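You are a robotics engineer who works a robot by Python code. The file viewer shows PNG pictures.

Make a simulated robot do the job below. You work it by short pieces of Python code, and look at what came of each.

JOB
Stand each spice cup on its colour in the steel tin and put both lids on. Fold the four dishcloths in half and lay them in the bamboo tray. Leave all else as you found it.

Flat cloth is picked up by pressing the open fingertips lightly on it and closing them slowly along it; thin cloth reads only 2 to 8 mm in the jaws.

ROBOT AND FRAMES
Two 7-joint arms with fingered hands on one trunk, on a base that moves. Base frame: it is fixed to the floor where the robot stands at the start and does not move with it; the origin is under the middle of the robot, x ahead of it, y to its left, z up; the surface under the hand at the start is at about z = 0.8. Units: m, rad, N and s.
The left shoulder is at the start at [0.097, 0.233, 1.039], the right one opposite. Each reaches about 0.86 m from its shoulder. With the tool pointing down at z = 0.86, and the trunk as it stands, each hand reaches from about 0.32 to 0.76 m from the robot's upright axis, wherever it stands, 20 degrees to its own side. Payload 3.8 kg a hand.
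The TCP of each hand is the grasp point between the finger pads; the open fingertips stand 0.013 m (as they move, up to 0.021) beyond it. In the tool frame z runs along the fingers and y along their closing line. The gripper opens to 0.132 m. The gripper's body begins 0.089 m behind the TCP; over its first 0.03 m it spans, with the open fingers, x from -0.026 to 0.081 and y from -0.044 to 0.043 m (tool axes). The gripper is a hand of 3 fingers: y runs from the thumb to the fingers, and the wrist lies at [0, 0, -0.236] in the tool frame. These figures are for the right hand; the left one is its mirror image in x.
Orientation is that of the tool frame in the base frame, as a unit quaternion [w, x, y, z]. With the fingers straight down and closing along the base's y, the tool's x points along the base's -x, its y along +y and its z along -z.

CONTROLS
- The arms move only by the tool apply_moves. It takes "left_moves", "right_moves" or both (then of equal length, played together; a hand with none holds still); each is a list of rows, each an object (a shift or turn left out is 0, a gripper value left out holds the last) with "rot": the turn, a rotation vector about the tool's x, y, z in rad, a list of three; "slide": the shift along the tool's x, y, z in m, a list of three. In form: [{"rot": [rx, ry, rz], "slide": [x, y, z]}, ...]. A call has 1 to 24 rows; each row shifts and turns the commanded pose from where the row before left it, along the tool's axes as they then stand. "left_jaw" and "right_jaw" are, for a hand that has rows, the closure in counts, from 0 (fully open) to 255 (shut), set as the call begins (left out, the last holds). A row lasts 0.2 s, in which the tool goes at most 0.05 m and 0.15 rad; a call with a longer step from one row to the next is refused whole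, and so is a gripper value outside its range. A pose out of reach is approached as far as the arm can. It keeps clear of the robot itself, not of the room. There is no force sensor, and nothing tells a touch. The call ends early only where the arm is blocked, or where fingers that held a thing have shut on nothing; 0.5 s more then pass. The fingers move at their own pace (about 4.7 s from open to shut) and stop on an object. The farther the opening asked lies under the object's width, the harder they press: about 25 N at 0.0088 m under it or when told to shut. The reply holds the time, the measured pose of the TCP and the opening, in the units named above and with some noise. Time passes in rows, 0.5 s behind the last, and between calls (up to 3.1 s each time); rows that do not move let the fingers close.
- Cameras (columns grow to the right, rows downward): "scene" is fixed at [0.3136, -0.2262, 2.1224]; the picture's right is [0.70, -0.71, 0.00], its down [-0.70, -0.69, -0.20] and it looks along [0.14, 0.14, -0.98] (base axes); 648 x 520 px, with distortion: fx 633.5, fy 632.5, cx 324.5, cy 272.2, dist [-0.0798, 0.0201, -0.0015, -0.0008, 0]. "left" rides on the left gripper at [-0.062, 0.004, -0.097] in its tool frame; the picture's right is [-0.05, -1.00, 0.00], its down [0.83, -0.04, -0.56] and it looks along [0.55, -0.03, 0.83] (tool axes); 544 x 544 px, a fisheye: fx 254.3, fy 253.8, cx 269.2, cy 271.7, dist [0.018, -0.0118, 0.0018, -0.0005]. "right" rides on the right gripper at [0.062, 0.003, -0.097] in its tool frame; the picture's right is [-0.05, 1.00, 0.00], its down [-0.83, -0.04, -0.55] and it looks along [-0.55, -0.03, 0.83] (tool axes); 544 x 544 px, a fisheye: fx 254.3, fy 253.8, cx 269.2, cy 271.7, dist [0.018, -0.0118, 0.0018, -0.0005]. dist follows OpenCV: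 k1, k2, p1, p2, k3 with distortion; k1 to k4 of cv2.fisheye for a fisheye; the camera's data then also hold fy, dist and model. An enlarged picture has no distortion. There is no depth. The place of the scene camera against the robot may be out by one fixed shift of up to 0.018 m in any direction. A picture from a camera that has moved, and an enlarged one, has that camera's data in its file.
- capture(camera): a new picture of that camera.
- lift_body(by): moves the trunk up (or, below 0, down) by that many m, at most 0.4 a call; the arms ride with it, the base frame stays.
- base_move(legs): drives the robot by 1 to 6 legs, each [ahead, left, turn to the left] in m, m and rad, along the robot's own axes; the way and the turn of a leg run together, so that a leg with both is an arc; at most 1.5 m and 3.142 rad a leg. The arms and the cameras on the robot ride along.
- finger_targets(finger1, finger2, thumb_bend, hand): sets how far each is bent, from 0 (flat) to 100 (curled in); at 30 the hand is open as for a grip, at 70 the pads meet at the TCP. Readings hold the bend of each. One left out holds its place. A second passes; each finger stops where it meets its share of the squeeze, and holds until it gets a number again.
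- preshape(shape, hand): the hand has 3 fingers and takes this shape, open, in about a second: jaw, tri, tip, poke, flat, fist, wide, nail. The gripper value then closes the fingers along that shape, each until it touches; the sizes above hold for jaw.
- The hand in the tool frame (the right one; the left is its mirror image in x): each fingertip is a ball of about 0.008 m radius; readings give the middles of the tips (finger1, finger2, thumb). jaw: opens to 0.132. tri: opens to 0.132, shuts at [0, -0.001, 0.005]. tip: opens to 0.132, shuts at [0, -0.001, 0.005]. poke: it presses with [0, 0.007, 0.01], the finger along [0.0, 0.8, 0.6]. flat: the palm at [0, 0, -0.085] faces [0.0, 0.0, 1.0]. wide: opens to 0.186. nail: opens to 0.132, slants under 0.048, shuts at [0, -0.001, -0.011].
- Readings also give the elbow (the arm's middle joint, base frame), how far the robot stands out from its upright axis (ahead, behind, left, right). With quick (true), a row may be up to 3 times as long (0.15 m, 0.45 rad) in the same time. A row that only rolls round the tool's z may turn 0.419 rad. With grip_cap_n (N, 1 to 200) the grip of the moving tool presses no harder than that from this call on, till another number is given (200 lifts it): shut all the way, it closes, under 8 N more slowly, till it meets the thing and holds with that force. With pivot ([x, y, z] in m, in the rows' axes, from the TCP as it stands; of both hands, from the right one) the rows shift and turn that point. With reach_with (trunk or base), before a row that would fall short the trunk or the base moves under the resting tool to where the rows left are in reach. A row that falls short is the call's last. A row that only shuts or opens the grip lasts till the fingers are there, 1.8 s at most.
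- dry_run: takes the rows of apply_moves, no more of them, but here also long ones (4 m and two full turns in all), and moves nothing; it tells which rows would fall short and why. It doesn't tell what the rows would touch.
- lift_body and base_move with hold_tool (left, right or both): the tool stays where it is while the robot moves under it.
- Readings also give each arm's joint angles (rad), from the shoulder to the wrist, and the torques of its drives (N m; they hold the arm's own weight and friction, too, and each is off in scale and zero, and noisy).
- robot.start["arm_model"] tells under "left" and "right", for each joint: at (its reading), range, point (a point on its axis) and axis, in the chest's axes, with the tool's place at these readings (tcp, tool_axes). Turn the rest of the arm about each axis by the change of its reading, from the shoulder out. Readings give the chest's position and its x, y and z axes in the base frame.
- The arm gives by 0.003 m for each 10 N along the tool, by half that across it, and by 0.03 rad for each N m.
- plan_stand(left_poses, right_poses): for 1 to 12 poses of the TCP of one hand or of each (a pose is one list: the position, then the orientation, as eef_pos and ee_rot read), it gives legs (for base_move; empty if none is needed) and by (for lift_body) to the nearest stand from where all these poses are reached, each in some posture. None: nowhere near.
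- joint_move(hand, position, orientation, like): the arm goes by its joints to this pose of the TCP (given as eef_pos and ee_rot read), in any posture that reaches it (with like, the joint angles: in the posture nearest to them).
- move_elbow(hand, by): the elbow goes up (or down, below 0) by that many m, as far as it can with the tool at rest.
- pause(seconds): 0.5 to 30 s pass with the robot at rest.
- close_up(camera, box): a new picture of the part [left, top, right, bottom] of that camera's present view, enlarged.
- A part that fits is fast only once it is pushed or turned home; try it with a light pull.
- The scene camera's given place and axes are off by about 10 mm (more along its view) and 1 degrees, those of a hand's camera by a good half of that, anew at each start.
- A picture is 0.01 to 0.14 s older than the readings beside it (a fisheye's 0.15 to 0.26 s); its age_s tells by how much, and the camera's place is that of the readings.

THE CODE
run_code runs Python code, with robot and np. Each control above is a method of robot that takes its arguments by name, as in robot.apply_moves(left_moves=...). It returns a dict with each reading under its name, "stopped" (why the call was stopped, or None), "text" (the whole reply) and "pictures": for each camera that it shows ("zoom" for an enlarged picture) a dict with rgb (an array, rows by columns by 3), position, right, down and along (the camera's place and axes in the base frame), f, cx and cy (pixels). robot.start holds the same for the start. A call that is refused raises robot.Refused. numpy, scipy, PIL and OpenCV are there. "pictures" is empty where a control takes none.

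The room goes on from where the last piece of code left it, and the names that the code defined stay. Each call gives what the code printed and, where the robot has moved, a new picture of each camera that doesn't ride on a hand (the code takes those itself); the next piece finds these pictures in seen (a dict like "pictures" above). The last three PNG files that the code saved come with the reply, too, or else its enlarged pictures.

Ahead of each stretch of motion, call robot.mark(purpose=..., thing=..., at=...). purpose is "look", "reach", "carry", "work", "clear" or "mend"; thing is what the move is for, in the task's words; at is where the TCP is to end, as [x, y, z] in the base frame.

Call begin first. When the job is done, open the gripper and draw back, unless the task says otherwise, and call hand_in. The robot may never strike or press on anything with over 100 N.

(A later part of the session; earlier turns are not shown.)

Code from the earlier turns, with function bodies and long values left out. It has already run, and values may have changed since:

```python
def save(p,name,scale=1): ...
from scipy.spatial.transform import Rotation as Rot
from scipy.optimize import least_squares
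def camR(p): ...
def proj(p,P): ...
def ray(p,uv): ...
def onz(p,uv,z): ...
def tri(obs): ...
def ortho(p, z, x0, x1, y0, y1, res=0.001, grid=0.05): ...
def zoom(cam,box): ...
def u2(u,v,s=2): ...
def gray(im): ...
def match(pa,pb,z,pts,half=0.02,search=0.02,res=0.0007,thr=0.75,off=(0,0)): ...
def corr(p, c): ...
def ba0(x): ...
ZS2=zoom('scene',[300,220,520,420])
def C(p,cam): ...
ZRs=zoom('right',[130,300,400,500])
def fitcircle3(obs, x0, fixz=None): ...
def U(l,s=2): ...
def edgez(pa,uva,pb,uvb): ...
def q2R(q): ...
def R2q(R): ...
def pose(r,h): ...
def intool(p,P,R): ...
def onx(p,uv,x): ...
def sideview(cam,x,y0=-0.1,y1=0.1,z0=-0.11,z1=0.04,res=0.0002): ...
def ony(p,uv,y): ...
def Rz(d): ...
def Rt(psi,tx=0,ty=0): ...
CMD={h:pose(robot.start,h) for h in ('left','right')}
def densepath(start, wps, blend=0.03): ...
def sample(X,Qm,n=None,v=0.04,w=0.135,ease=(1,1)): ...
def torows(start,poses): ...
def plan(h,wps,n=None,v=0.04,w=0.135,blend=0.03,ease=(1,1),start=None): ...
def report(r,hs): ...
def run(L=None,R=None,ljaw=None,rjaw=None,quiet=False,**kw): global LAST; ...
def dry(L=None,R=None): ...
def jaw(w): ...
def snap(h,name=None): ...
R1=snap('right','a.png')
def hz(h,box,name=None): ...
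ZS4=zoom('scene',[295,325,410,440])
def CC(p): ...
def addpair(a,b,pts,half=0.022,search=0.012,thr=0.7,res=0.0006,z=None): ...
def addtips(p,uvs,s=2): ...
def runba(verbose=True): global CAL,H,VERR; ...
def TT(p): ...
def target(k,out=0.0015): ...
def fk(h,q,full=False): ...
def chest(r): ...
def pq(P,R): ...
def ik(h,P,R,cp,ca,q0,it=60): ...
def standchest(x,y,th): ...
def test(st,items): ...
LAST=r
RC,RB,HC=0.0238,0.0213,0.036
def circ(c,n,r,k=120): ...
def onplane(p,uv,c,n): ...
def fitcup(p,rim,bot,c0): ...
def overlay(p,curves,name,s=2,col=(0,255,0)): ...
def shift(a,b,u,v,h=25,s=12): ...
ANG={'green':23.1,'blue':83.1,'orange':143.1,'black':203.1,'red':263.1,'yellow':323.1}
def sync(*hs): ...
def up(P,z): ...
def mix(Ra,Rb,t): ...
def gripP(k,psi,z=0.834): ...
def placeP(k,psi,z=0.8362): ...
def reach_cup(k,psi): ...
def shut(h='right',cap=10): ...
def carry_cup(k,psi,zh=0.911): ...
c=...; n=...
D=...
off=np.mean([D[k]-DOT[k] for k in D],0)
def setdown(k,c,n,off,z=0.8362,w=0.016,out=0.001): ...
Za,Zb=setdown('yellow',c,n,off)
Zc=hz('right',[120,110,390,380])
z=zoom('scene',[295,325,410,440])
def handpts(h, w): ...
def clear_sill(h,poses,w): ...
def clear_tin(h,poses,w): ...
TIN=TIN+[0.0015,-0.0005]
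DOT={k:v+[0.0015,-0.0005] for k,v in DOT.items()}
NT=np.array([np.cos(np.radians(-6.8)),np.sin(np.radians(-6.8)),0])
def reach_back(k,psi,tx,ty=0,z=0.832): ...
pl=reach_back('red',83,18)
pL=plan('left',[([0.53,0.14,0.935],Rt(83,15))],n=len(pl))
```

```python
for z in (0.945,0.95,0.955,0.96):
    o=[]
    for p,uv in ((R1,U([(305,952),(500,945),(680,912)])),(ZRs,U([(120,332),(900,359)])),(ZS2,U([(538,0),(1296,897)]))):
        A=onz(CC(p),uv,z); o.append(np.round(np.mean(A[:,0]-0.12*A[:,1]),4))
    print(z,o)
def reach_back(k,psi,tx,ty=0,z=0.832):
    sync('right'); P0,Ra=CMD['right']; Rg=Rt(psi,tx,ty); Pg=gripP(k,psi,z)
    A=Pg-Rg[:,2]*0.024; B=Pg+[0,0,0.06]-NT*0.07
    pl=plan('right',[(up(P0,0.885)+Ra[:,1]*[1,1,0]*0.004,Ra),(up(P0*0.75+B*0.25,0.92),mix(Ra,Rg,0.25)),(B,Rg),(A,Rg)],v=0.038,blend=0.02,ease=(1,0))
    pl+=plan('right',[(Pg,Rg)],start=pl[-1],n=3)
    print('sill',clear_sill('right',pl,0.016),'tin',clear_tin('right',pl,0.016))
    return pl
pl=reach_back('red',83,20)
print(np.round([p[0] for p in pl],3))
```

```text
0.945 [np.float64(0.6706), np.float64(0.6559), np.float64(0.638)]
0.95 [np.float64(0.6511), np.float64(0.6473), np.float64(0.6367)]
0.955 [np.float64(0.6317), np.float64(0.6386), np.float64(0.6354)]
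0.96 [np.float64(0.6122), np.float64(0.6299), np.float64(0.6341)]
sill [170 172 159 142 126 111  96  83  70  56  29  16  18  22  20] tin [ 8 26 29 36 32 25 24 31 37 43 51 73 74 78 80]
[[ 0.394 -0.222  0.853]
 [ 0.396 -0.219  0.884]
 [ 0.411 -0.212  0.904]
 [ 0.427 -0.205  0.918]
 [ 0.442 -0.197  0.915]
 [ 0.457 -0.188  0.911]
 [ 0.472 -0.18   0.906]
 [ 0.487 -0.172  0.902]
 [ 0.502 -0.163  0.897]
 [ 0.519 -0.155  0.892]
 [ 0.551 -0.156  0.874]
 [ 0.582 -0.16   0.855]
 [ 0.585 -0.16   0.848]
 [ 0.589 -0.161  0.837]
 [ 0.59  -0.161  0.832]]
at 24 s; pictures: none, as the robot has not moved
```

```python
pL=plan('left',[([0.53,0.14,0.935],Rt(83,15))],n=len(pl))
robot.mark(purpose='reach',thing='red spice cup',at=pl[-1][0].tolist())
r=run(L=pL,R=pl,ljaw=jaw(0.042))
R8=snap('right','b.png'); Za=hz('right',[120,110,390,380],'a.png'); L2=snap('left','c.png')
```

```text
15 rows
left pos [0.5295 0.1402 0.935 ] err [-0.0005  0.0002  0.    ] rerr [0.002 0.    0.001] w 0.0416 q [2.215, 1.311, -1.34, 1.826, -1.494, 1.524, 1.018]
right pos [ 0.5911 -0.1614  0.8317] err [ 0.0006 -0.0003 -0.0003] rerr [ 0.001 -0.004  0.   ] w 0.0161 q [2.189, 0.866, -1.571, 1.445, 1.466, -1.243, -2.032]
t 27.5 stopped None chest [-0.0061, -0.0026, 1.0302]
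at 27 s; pictures: scene, b.png, a.png, c.png
```

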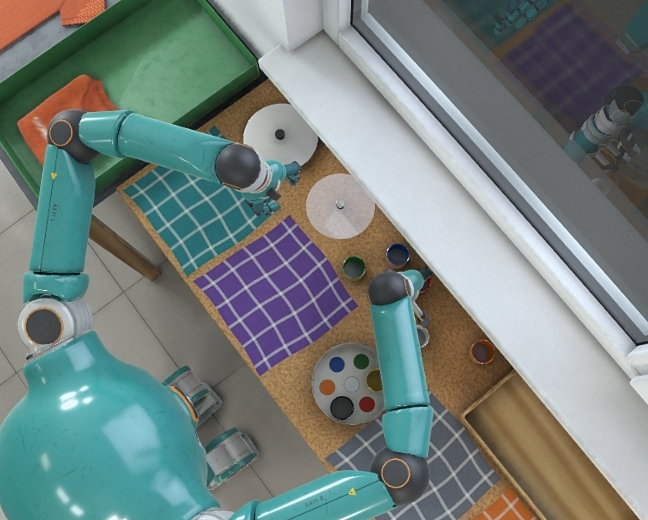

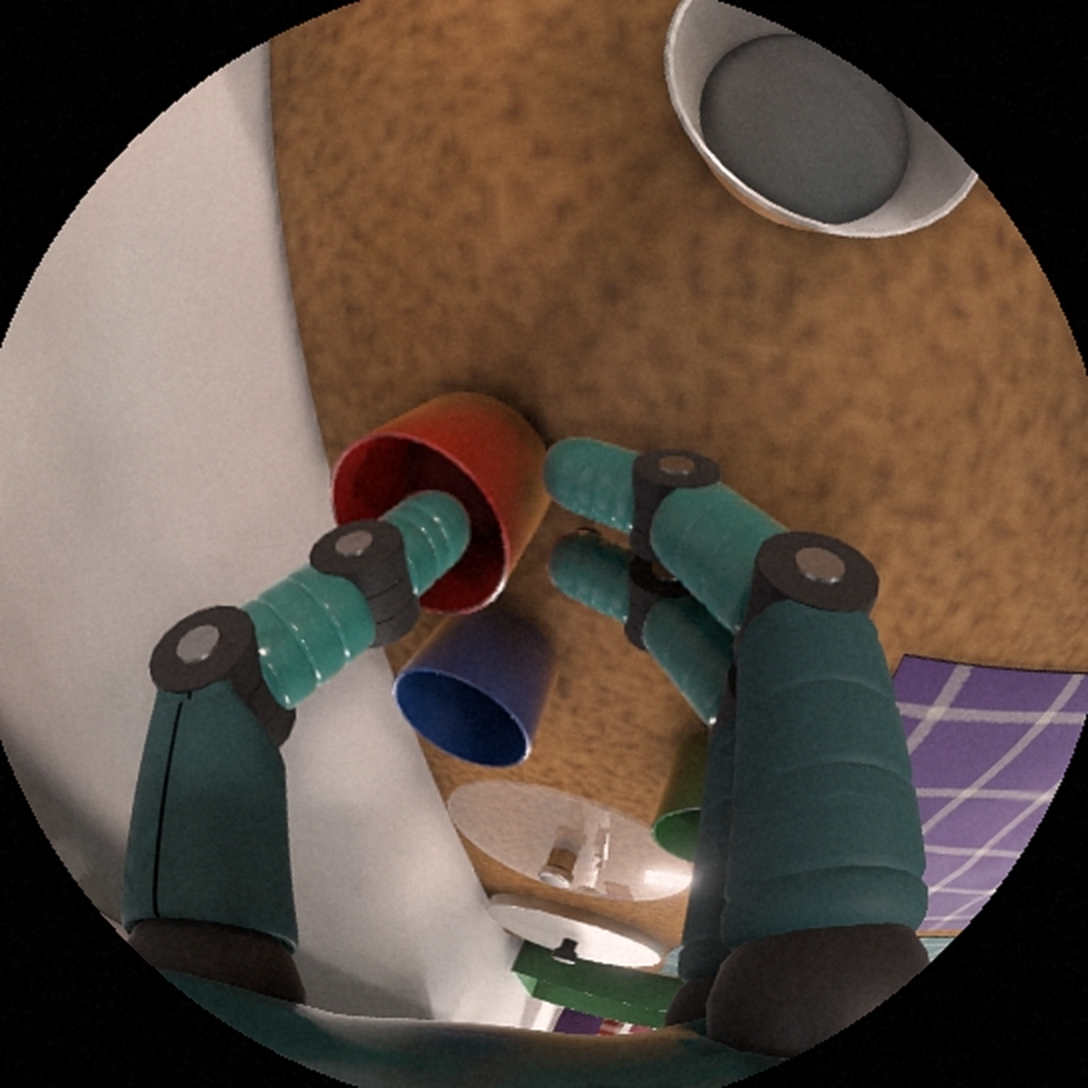

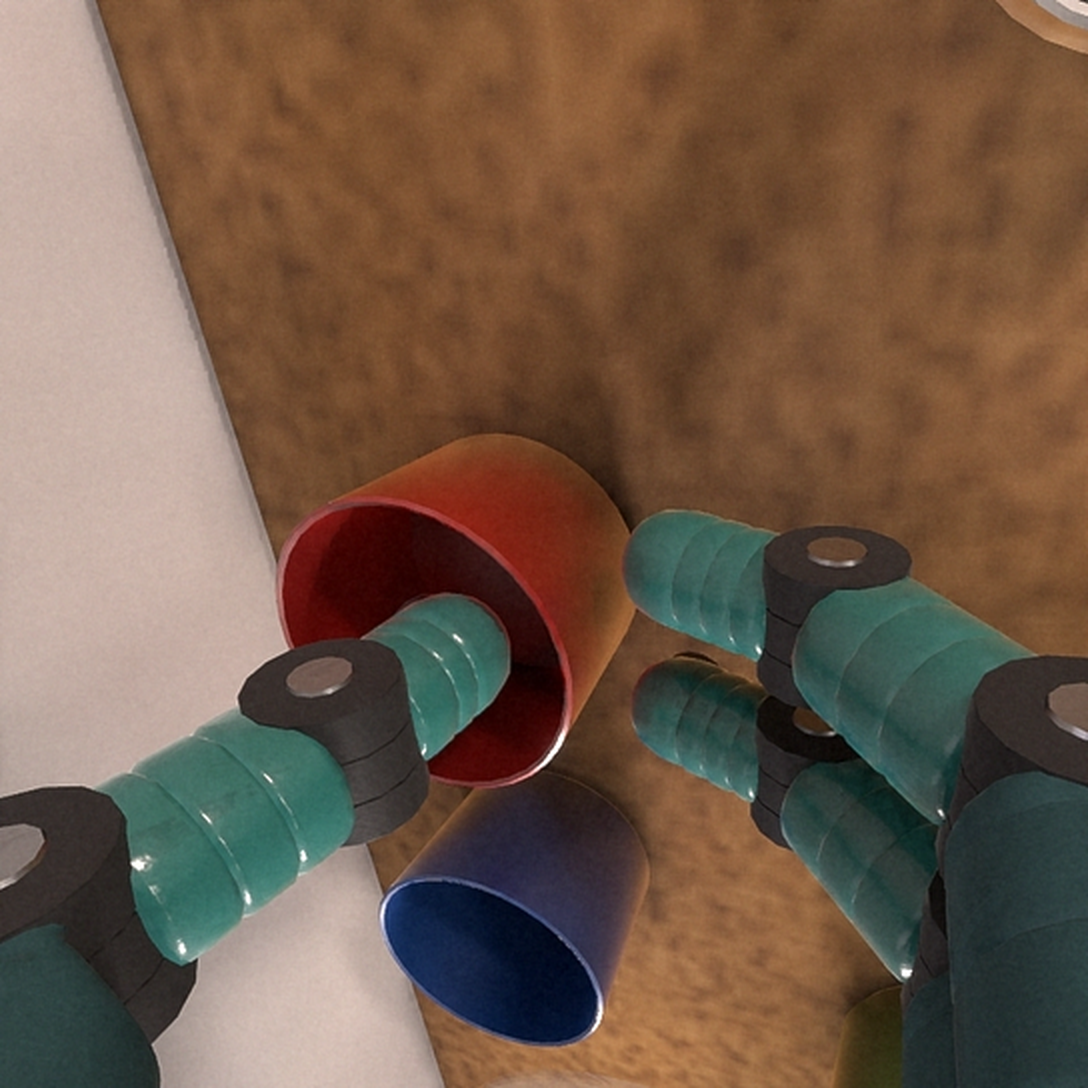

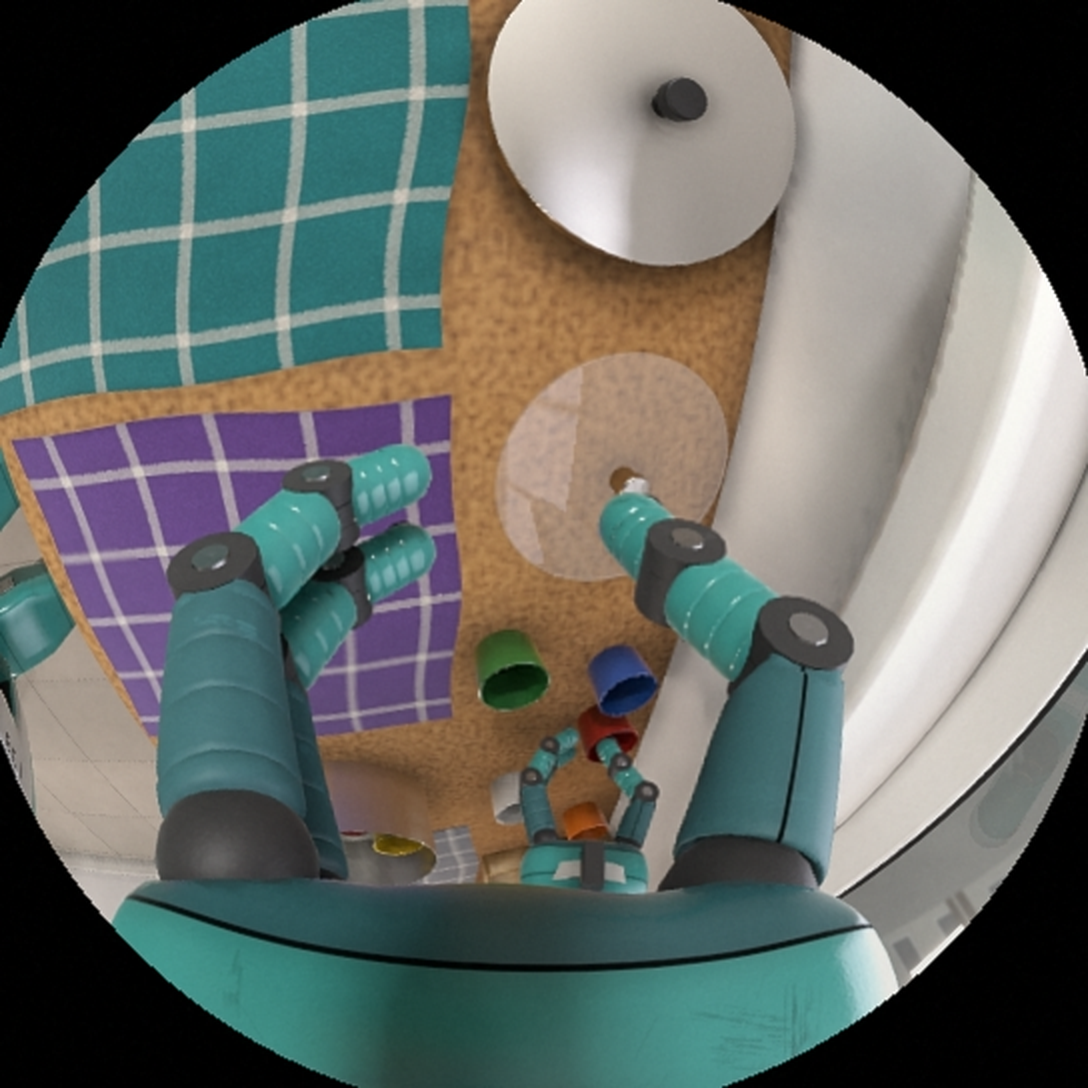

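```python
ZLid_side=hz('right',[215,380,355,500]); save(ZLid_side,'b.png',2)
Zpre=Za
r=shut(); print(r['right_fingertips'])
Za=hz('right',[120,110,390,380],'a.png')
```

```text
[[0.0121, 0.0079, 0.0054], [-0.0126, 0.008, 0.0053], [-0.0002, -0.0078, 0.0038]]
at 29 s; pictures: scene, b.png, a.png
```

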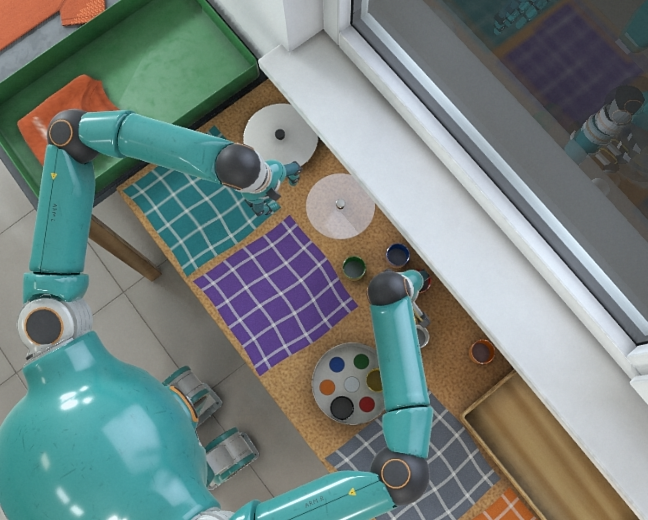

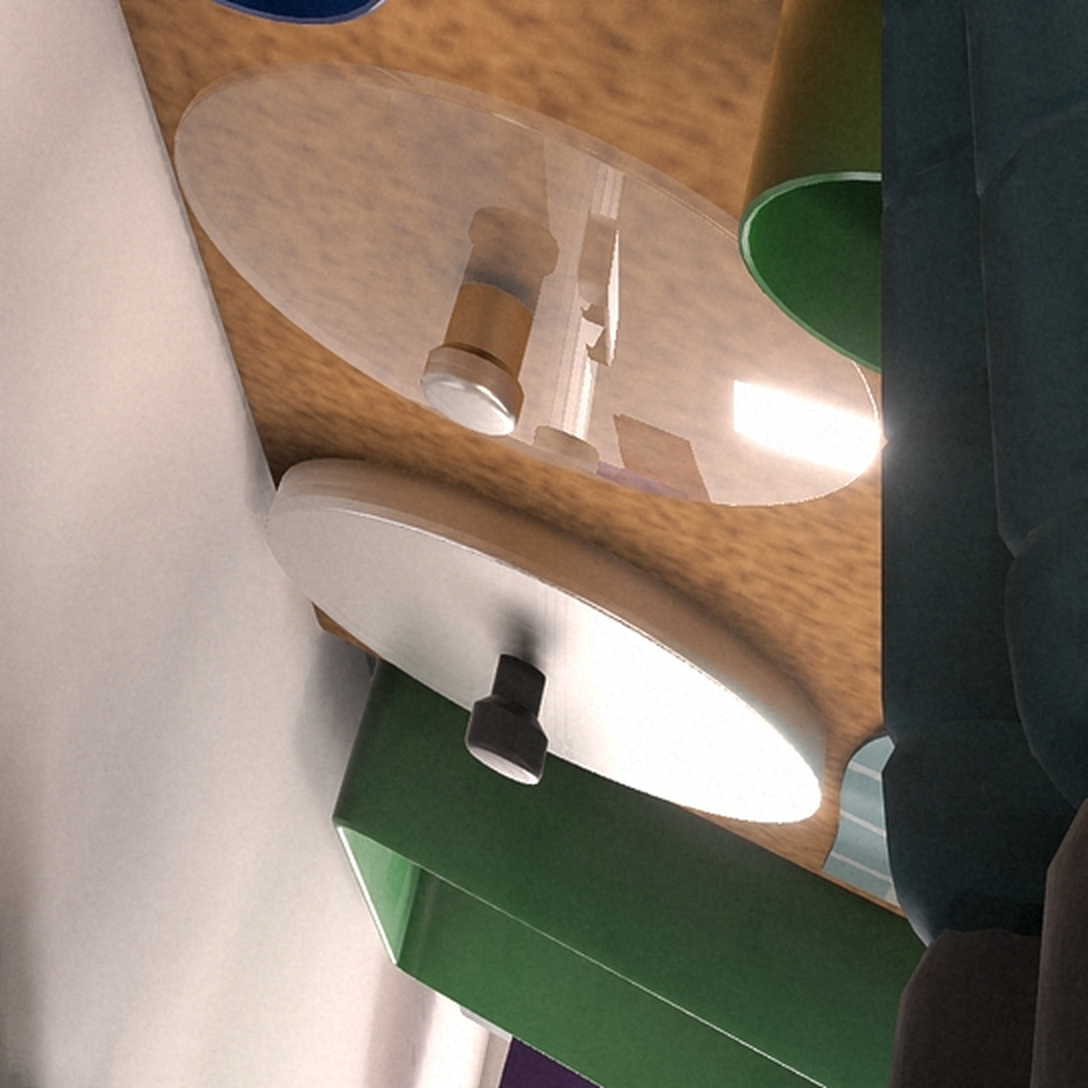

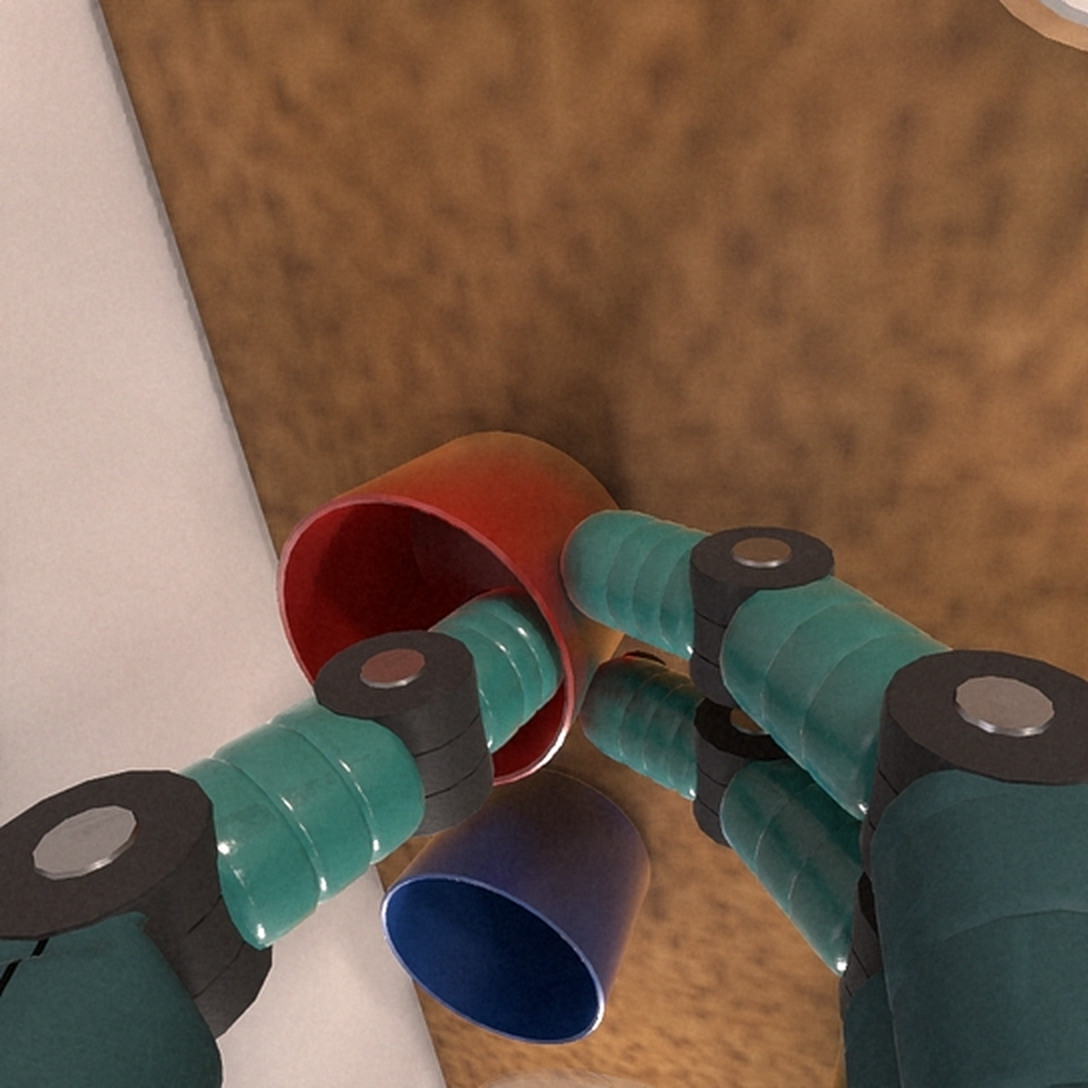

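```python
def carry_back(k,psis,tx,zh=0.908,ty=0):
    sync('right'); P0,Ra=CMD['right']; psi=psis[-1]; Rp=Rt(psi,tx,ty); Pp=placeP(k,psi,0.8342)
    A=P0-Ra[:,2]*0.024; B=P0+[0,0,0.066]-NT*0.07
    wps=[(A,Ra),(B,mix(Ra,Rt(psis[0],tx,ty),0.06))]
    E=up(Pp,zh+0.014)
    for i,p_ in enumerate(psis):
        t=(i+1)/len(psis); wps.append((up(B*(1-t)+E*t,zh+0.014),Rt(p_,tx,ty)))
    if len(psis)==1: wps.insert(2,(up(B*0.7+E*0.3,zh+0.014),mix(Ra,Rp,0.33)))
    wps.append((up(Pp,zh),Rp))
    pl=plan('right',wps,v=0.036,w=0.145,blend=0.02)
    print('sill',clear_sill('right',pl,0.0),'tin',clear_tin('right',pl+[(Pp,Rp)],0.0))
    return pl,Pp
pl,Pp=carry_back('red',[-7],20)
robot.mark(purpose='carry',thing='red spice cup',at=Pp.tolist())
r=run(R=pl)
R9=snap('right'); Za=hz('right',[120,110,390,380],'a.png'); print(r['right_fingertips'])
```

```text
sill [ 20  23  42  66  82  98 115 132 149 166 184 193 200 205 202] tin [76 61 50 49 46 43 38 37 37 40 46 55 59 54 45 13]
15 rows
right pos [ 0.3594 -0.2434  0.9088] err [ 0.0003 -0.0001  0.0008] rerr [0.005 0.001 0.   ] w 0.0 q [2.463, 1.164, -1.649, 2.04, 1.866, -1.731, -0.241]
t 32.1 stopped None chest [-0.006, -0.0025, 1.0301]
[[0.0117, 0.0065, 0.0052], [-0.0118, 0.0073, 0.0048], [0.0001, -0.0068, 0.0028]]
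at 32 s; pictures: scene, a.png
```

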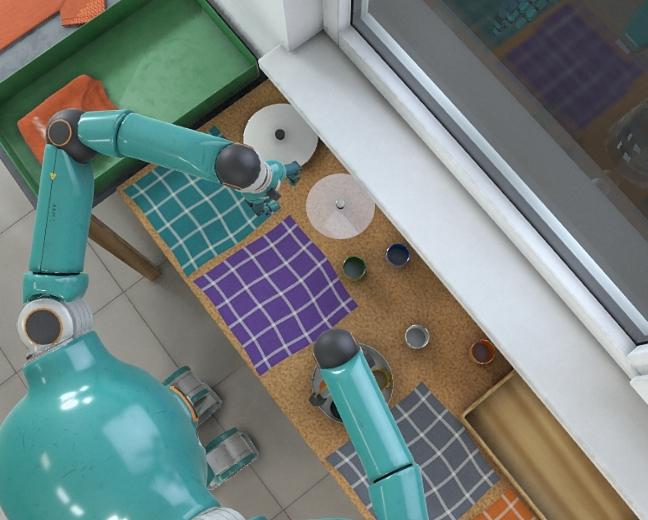

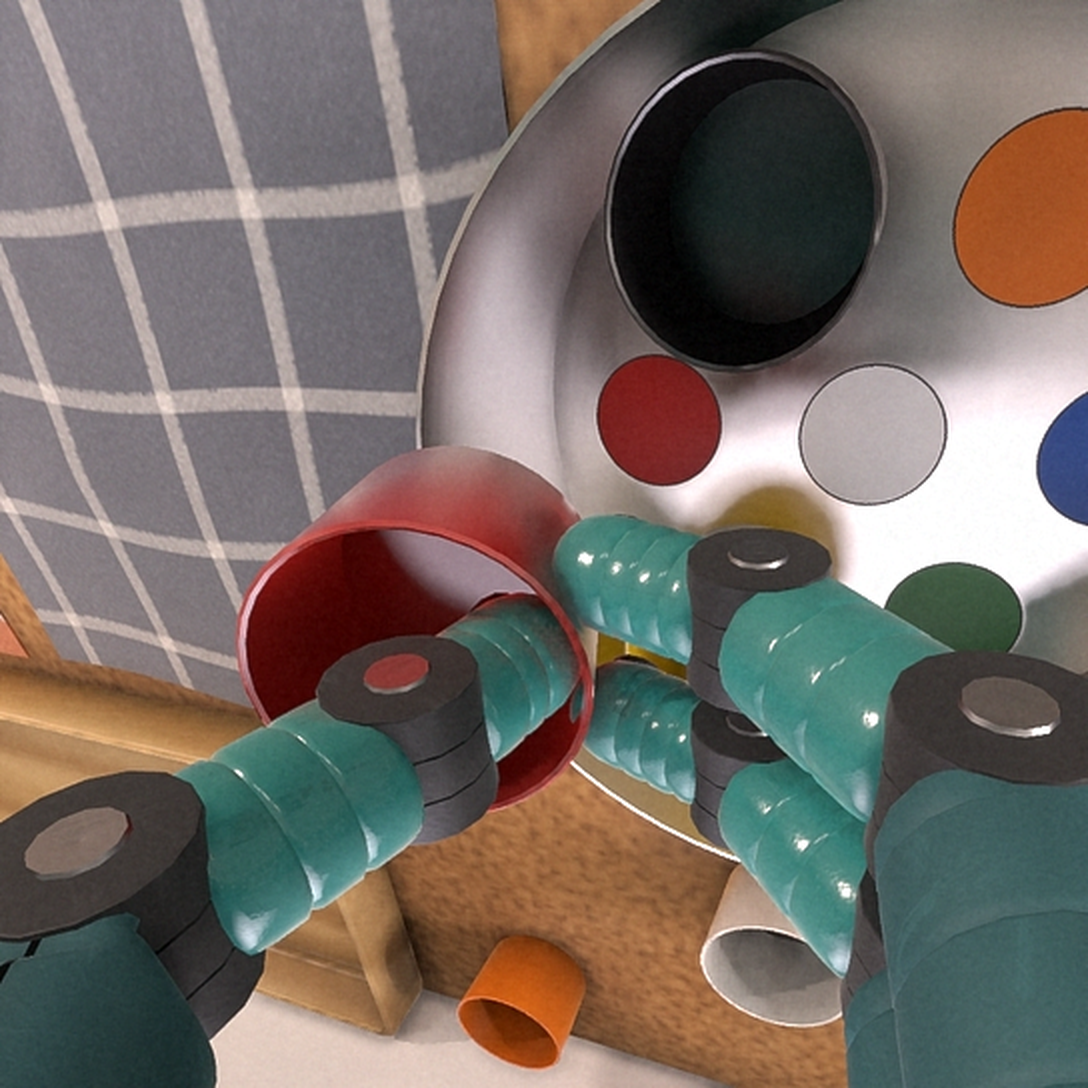

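```python
def fitcup(p,rim,bot,c0=None):
    q=CC(p); P,R=p['tool']; n0=-R[:,2]; c0=P+R@np.array([0,-0.021,-0.003]) if c0 is None else c0
    def nn(x):
        n=n0+R[:,0]*x[3]+R[:,1]*x[4]; return n/np.linalg.norm(n)
    def f(x):
        n=nn(x); c=x[:3]
        r1=np.linalg.norm(onplane(q,rim,c,n)-c,axis=1)-RC
        r2=np.linalg.norm(onplane(q,bot,c-n*HC,n)-(c-n*HC),axis=1)-RB if bot is not None else []
        return np.r_[r1,r2,x[3:]*0.001]
    s=least_squares(f,np.r_[c0,0,0]); x=s.x; n=nn(x)
    print('rim',np.round(x[:3],4),'in tool',np.round(R.T@(x[:3]-P),4),'tilt in tool',np.round(np.degrees(x[3:]),1),'res',np.round(np.abs(s.fun).max(),5))
    return x[:3],n
c,n=fitcup(Za,U([(236,645),(260,578),(318,535),(385,521),(470,535),(548,585),(594,685),(570,760),(500,808),(262,722)]),U([(450,447),(390,459),(510,461),(555,493)]))
def dotoff(p,dd):
    D={k:onz(CC(p),U([v]),0.805)[0][:2] for k,v in dd.items()}
    print({k:np.round(D[k]-DOT[k],4) for k in D}); return np.mean([D[k]-DOT[k] for k in D],0)
off=dotoff(Za,{'red':(659,420),'white':(873,434),'green':(953,613)})
print(fitcircle3([(CC(Za),U([(604,215),(650,95),(750,47),(850,105),(887,200),(830,330),(740,370),(650,330)]))],[0.31,-0.23,0.84,0.024],0.8405)[0][:2]-DOT['black'])
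def placeplan(k,c,n,off,psi,lean=6,out=0.001,zb=0.8045,zmid=0.878):
    sync('right'); P0,Ra=CMD['right']
    nt=Ra.T@n; bt=Ra.T@(c-n*HC-P0)
    Rp=Rt(psi,lean); nw=Rp@nt; s=np.hypot(nw[0],nw[1])
    Pp=np.r_[target(k,out)+off,zb+RB*s]-Rp@bt
    print('cup lean',np.round(np.degrees(s),1),'Pp',np.round(Pp,4))
    # first come right while the cup's bottom is above the tin's rim
    Ph=up(Pp,max(P0[2]-0.003,0.906))
    pl=plan('right',[(Ph,Rp),(Pp,Rp)],v=0.018,w=0.1,blend=0.006)
    print('tin',clear_tin('right',pl,0.0),clear_tin('right',[(Pp,Rp)],0.014))
    print('bottom',np.round([(P+R@bt)-np.r_[DOT[k]+off,0] for P,R in pl],4))
    return pl
pl=placeplan('red',c,n,off,-7)
```

```text
rim [ 0.3578 -0.2606  0.9198] in tool [-0.0005 -0.0199 -0.0045] tilt in tool [ 0.6 -0.5] res 0.00024
{'red': array([-0.0009,  0.0016]), 'white': array([-0.0003,  0.0008]), 'green': array([-0.0017, -0.0003])}
[-0.00081061  0.00148178]
cup lean 5.6 Pp [ 0.3574 -0.2407  0.8358]
tin [45 45 45 34 24 14  6  2] [1]
bottom [[ 0.0008 -0.0085  0.884 ]
 [ 0.0004 -0.0055  0.8809]
 [-0.     -0.0017  0.8773]
 [-0.0001 -0.001   0.8605]
 [-0.0001 -0.001   0.8431]
 [-0.0001 -0.001   0.8257]
 [-0.0001 -0.001   0.8127]
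 [-0.0001 -0.001   0.8066]]
at 32 s; pictures: none, as the robot has not moved
```

```python
def put(k,pl,w=0.014,sh=0.002):
    robot.mark(purpose='carry',thing=k+' spice cup',at=pl[-1][0].tolist())
    r=run(R=pl)
    a=hz('right',[120,110,390,380],'a.png')
    P,R=CMD['right']; P2=P+R[:,1]*[1,1,0]*sh
    robot.mark(purpose='clear',thing=k+' spice cup',at=P2.tolist())
    r=run(R=[(P,R),(P2,R)],rjaw=jaw(w))
    b=hz('right',[120,110,390,380],'b.png'); return a,b
pl=placeplan('red',c,n,off,-7,lean=8)
Za,Zb=put('red',pl)
```

```text
cup lean 7.6 Pp [ 0.3575 -0.2397  0.8358]
tin [45 45 44 34 24 15  9  5] [4]
bottom [[ 0.0008 -0.0083  0.8841]
 [ 0.0004 -0.0049  0.8809]
 [-0.0001 -0.0011  0.8747]
 [-0.0001 -0.001   0.8582]
 [-0.0001 -0.001   0.8418]
 [-0.0001 -0.001   0.8254]
 [-0.0001 -0.001   0.8131]
 [-0.0001 -0.001   0.8073]]
8 rows
right pos [ 0.3571 -0.2395  0.8353] err [-0.0004  0.0002 -0.0005] rerr [-0.002  0.004 -0.   ] w 0.0 q [2.297, 1.272, -1.66, 2.136, 1.752, -1.466, -0.258]
t 34.1 stopped None chest [-0.0058, -0.0025, 1.0294]
2 rows
right pos [ 0.3571 -0.2384  0.8356] err [-0.0007 -0.0007 -0.0002] rerr [-0.002  0.004 -0.   ] w 0.0141 q [2.297, 1.269, -1.658, 2.135, 1.752, -1.468, -0.255]
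t 35.6 stopped None chest [-0.0058, -0.0025, 1.0294]
at 36 s; pictures: scene, a.png, b.png
```

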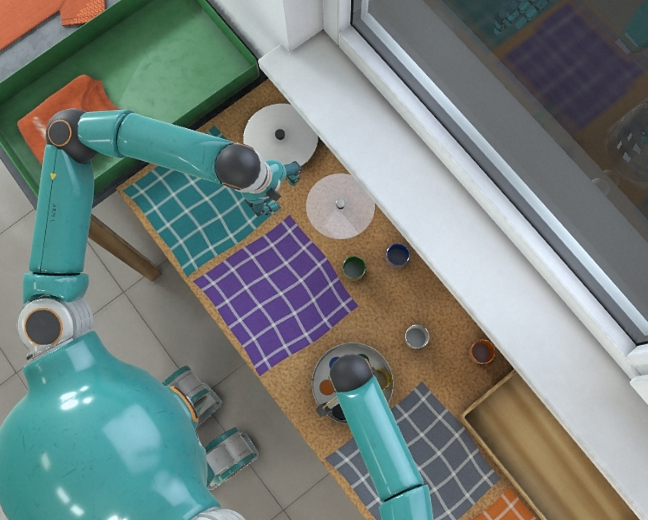

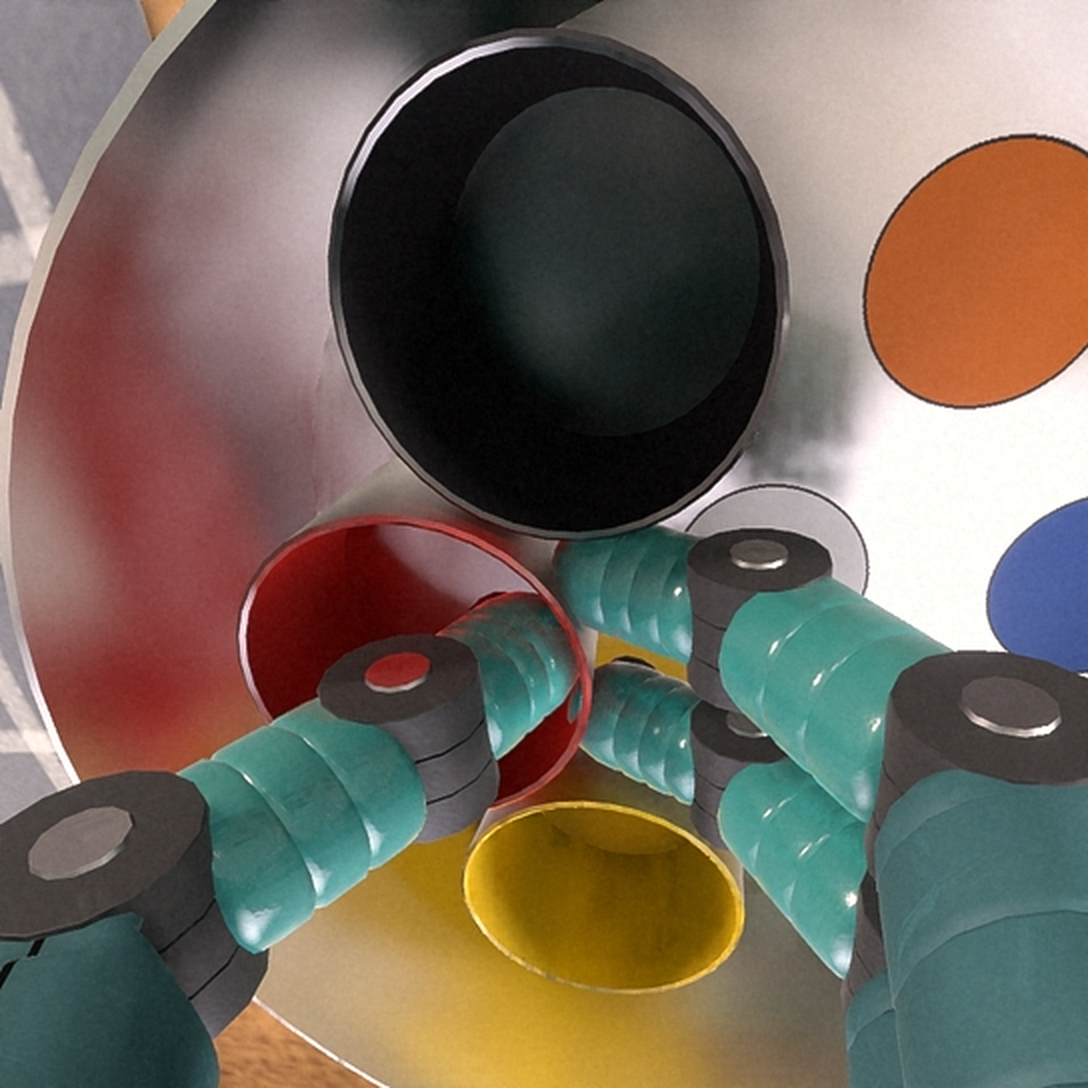

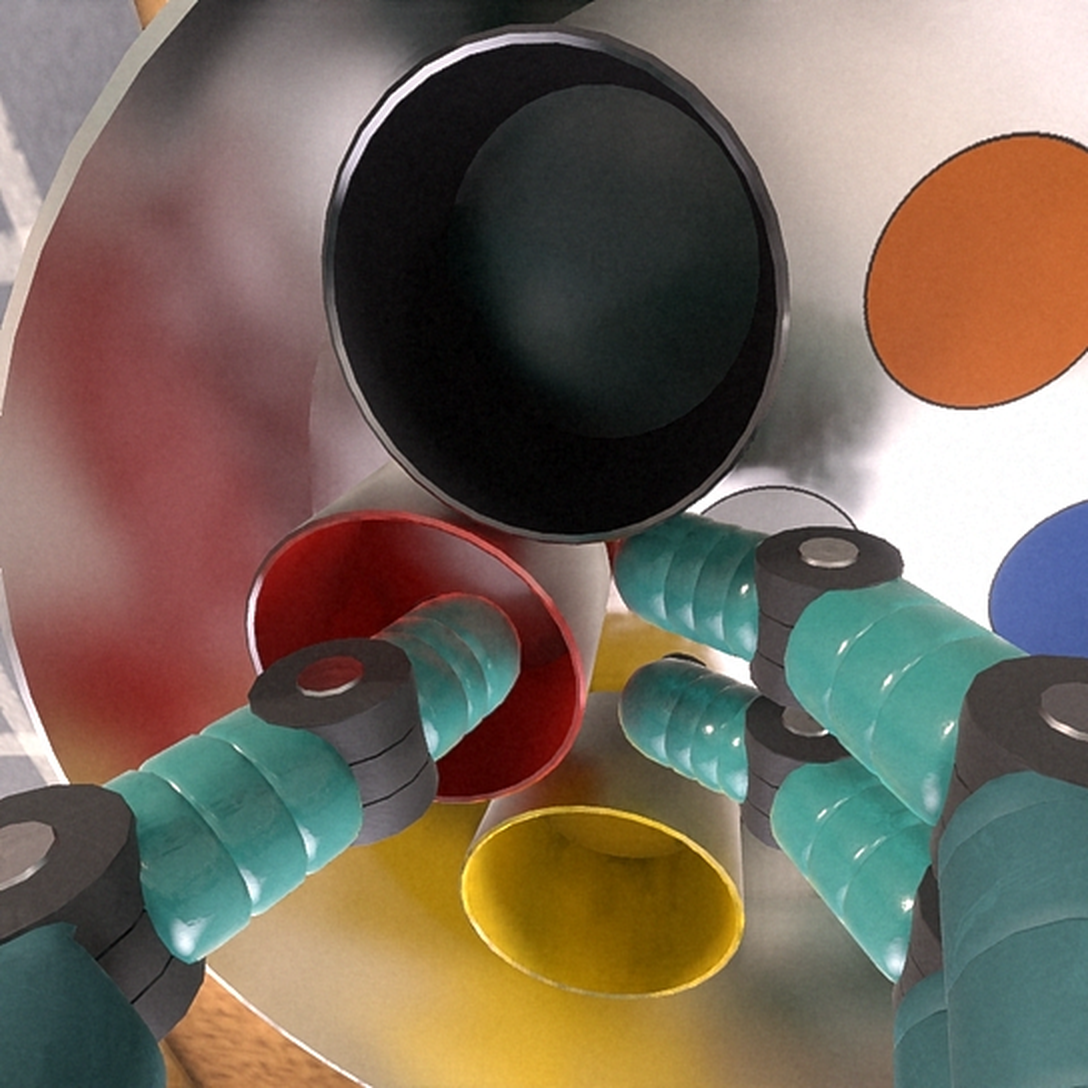

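```python
def rimxy(p,pts,z=0.8405): 
    x,e=fitcircle3([(CC(p),U(pts))],[*TIN,z,0.024],z); return x[:2],x[3],e
def radial(xy,k,off): 
    d=xy-off-DOT[k]; a=np.radians(ANG.get(k,0)); return np.round([d@[np.cos(a),np.sin(a)]*1000,d@[-np.sin(a),np.cos(a)]*1000],1)
c,n=fitcup(Zb,U([(247,610),(275,545),(330,517),(385,510),(470,532),(545,590),(586,700),(555,770),(470,803),(258,668)]),None); print(n)
def fitdot(p,pts): return fitcircle3([(CC(p),U(pts))],[*TIN,0.805,0.016],0.805)[0]
o=fitdot(Zb,[(863,300),(920,180),(1030,131),(965,409),(1060,378),(890,375)]); print(o)
w_=fitdot(Zb,[(705,515),(775,486),(850,520),(740,493),(820,496)]); print(w_)
off=o[:2]-DOT['orange']; print(off)
for k,pts_ in {'red':[(247,610),(275,545),(330,517),(385,510),(470,532),(545,590),(586,700),(555,770),(470,803),(258,668)],
  'black':[(322,260),(390,90),(545,24),(710,100),(790,290),(740,460),(600,544),(410,475)],
  'yellow':[(461,885),(500,826),(590,805),(690,835),(745,920),(710,980),(635,998),(520,968)]}.items():
    xy,rr,e=rimxy(Zb,pts_); print(k,radial(xy,k,off),round(rr,4),round(e,4))
```

```text
rim [ 0.3544 -0.2583  0.8411] in tool [ 0.0003 -0.0206 -0.0026] tilt in tool [ 0.3 -9.5] res 0.00023
[-0.00442382 -0.02224534  0.99974275]
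[ 115.75521216 -563.57948349    0.805       575.098932  ]
[ 0.36255038 -0.21030121  0.805       0.01505768]
[ 115.43359592 -563.39840513]
red [-545454.4 -182284.8] 0.0239 0.0004
black [-114863.8 -563517.2] 0.0239 0.0001
yellow [-430586.8  381233.5] 0.0241 0.0005
at 36 s; pictures: none, as the robot has not moved
```

```python
def cfit(p,pts,z,r=None):
    X=onz(CC(p),U(pts),z)[:,:2]; A=np.c_[2*X,np.ones(len(X))]; s=np.linalg.lstsq(A,(X**2).sum(1),rcond=None)[0]; c=s[:2]; rr=np.sqrt(s[2]+c@c)
    if r is not None: c=least_squares(lambda c:np.linalg.norm(X-c,axis=1)-r,c).x
    return c,rr
o,ro=cfit(Zb,[(863,300),(920,180),(1030,131),(965,409),(1060,378),(890,375)],0.805); w_,rw=cfit(Zb,[(705,515),(775,486),(850,520),(740,493),(820,496)],0.805,ro)
print(o-DOT['orange'],ro,w_-DOT['white']); off=o-DOT['orange']
for k,pts_ in {'red':[(247,610),(275,545),(330,517),(385,510),(470,532),(545,590),(586,700),(555,770),(470,803),(258,668)],
  'black':[(322,260),(390,90),(545,24),(710,100),(790,290),(740,460),(600,544),(410,475)],
  'yellow':[(461,885),(500,826),(590,805),(690,835),(745,920),(710,980),(635,998),(520,968)]}.items():
    xy,rr=cfit(Zb,pts_,0.8405); print(k,radial(xy,k,off),round(rr,4),np.round(xy,4))
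```

```text
[0.0017077  0.00216328] 0.016380605391411583 [0.00126954 0.00145226]
red [-2.  -3.7] 0.0239 [ 0.3548 -0.2585]
black [ 2.4 -1.1] 0.0239 [ 0.3145 -0.23  ]
yellow [-0.6 -1.6] 0.0241 [ 0.4042 -0.2417]
at 36 s; pictures: none, as the robot has not moved
```

```python
for d in (120,128,135,142,150,180):
    for lean in (0,4):
        psi=ANG['green']+d-90; Pp=placeP('green',psi)+Rt(psi)[:,1]*0.035*np.radians(lean)
        print(d,lean,clear_tin('right',[(Pp,Rt(psi,lean))],0.0),clear_tin('right',[(Pp,Rt(psi,lean))],0.014),end=' | ')
    print()
```

```text
120 0 [-1] [-2] | 120 4 [-4] [-5] | 
128 0 [0] [-1] | 128 4 [1] [1] | 
135 0 [-1] [-2] | 135 4 [4] [3] | 
142 0 [-2] [-4] | 142 4 [3] [2] | 
150 0 [-3] [-5] | 150 4 [2] [1] | 
180 0 [-5] [-6] | 180 4 [1] [0] |
at 36 s; pictures: none, as the robot has not moved
```

```python
TIN=np.array([0.363,-0.211]); ANG={k:a-0.8 for k,a in ANG.items()}
DOT={k:TIN+0.0515*np.array([np.cos(np.radians(a)),np.sin(np.radians(a))]) for k,a in ANG.items()}; DOT['white']=TIN.copy()
def reach_cup(k,psi,lean=0,z=0.834):
    sync('right'); P0,Ra=CMD['right']; Rg=Rt(psi,lean); Pg=gripP(k,psi,z)
    pl=plan('right',[(up(P0,0.885),Ra),(up(P0*0.75+Pg*0.25,0.92),mix(Ra,Rg,0.25)),(up(Pg,0.895),Rg),(up(Pg,0.86),Rg)],v=0.04,blend=0.025,ease=(1,0))
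    pl+=plan('right',[(Pg,Rg)],start=pl[-1],n=3)
    print('sill',clear_sill('right',pl,0.016).min(),'tin',clear_tin('right',pl,0.016))
    robot.mark(purpose='reach',thing=k+' spice cup',at=Pg.tolist())
    return run(R=pl)
def carry_cup(k,psi,lean=0,zh=0.911):
    sync('right'); P0,Ra=CMD['right']; Rp=Rt(psi,lean); Pp=placeP(k,psi)+Rt(psi)[:,1]*0.025*np.radians(lean)
    pl=plan('right',[(up(P0,0.915),Ra),(up(Pp,zh+0.018),Rp),(up(Pp,zh),Rp)],v=0.038,blend=0.04)
    robot.mark(purpose='carry',thing=k+' spice cup',at=Pp.tolist())
    return run(R=pl)
r=reach_cup('green',67,4)
R10=snap('right'); Za=hz('right',[120,110,390,380],'a.png')
z=zoom('scene',[295,325,410,440]); z['hand']='scene'; save(z,'b.png',2); ZT=z
```

```text
sill 63 tin [ 12  30  50  41  34  31  31  42  59  79 100 120 111 105  97  93]
16 rows
right pos [ 0.5178 -0.0394  0.834 ] err [0.0005 0.0007 0.    ] rerr [-0.002 -0.003 -0.002] w 0.0143 q [2.248, 0.581, -1.524, 1.288, 1.726, -1.456, -1.677]
t 39.2 stopped None chest [-0.006, -0.0025, 1.0306]
at 39 s; pictures: scene, a.png, b.png
```

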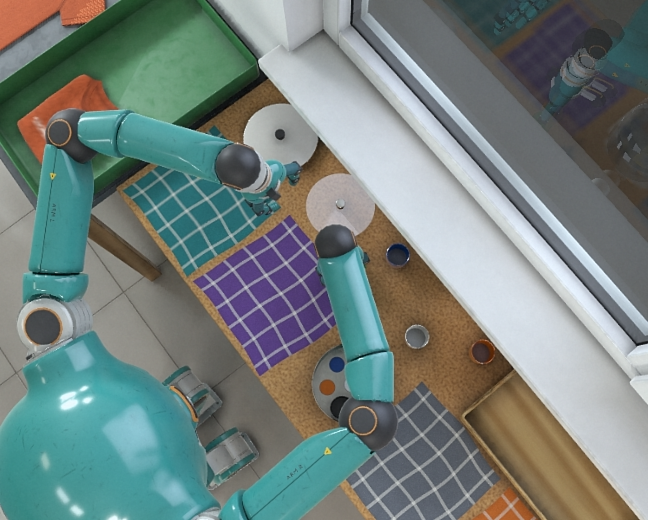

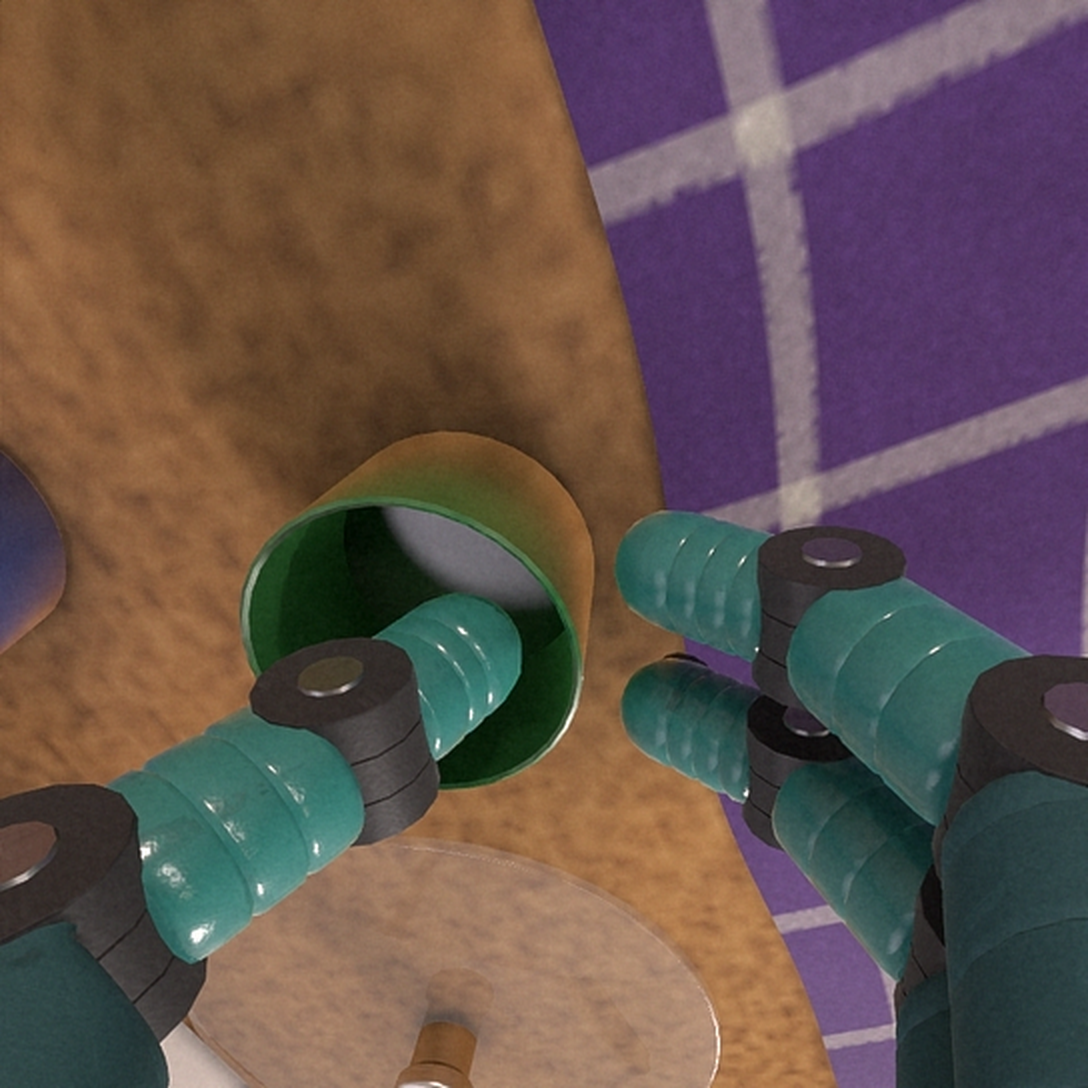

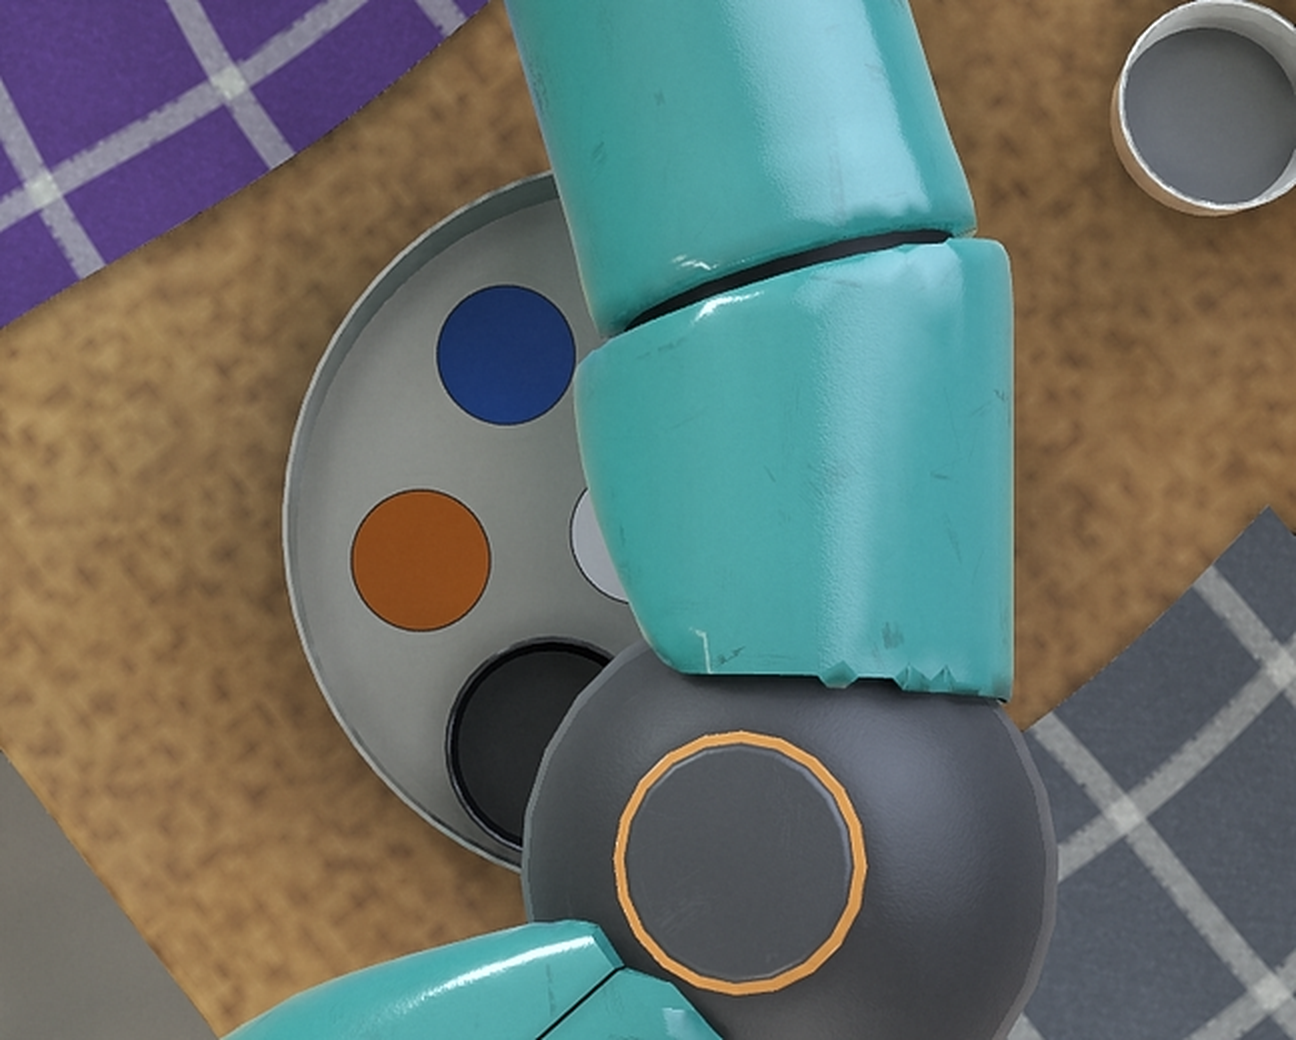

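```python
ZGlass=hz('right',[170,300,330,450]); save(ZGlass,'b.png',2)
r=shut(); print(r['right_fingertips'])
r=carry_cup('green',67,4)
R11=snap('right'); Za=hz('right',[120,110,390,380],'a.png')
```

```text
[[0.0123, 0.0074, 0.0045], [-0.012, 0.0076, 0.0048], [0.0002, -0.0071, 0.0039]]
9 rows
right pos [ 0.3907 -0.1825  0.9102] err [ 0.0001 -0.0003 -0.0008] rerr [-0.002 -0.003 -0.002] w 0.0 q [2.321, 1.192, -1.436, 2.012, 1.84, -1.545, -1.536]
t 42.6 stopped None chest [-0.0057, -0.0024, 1.0295]
at 43 s; pictures: scene, b.png, a.png
```

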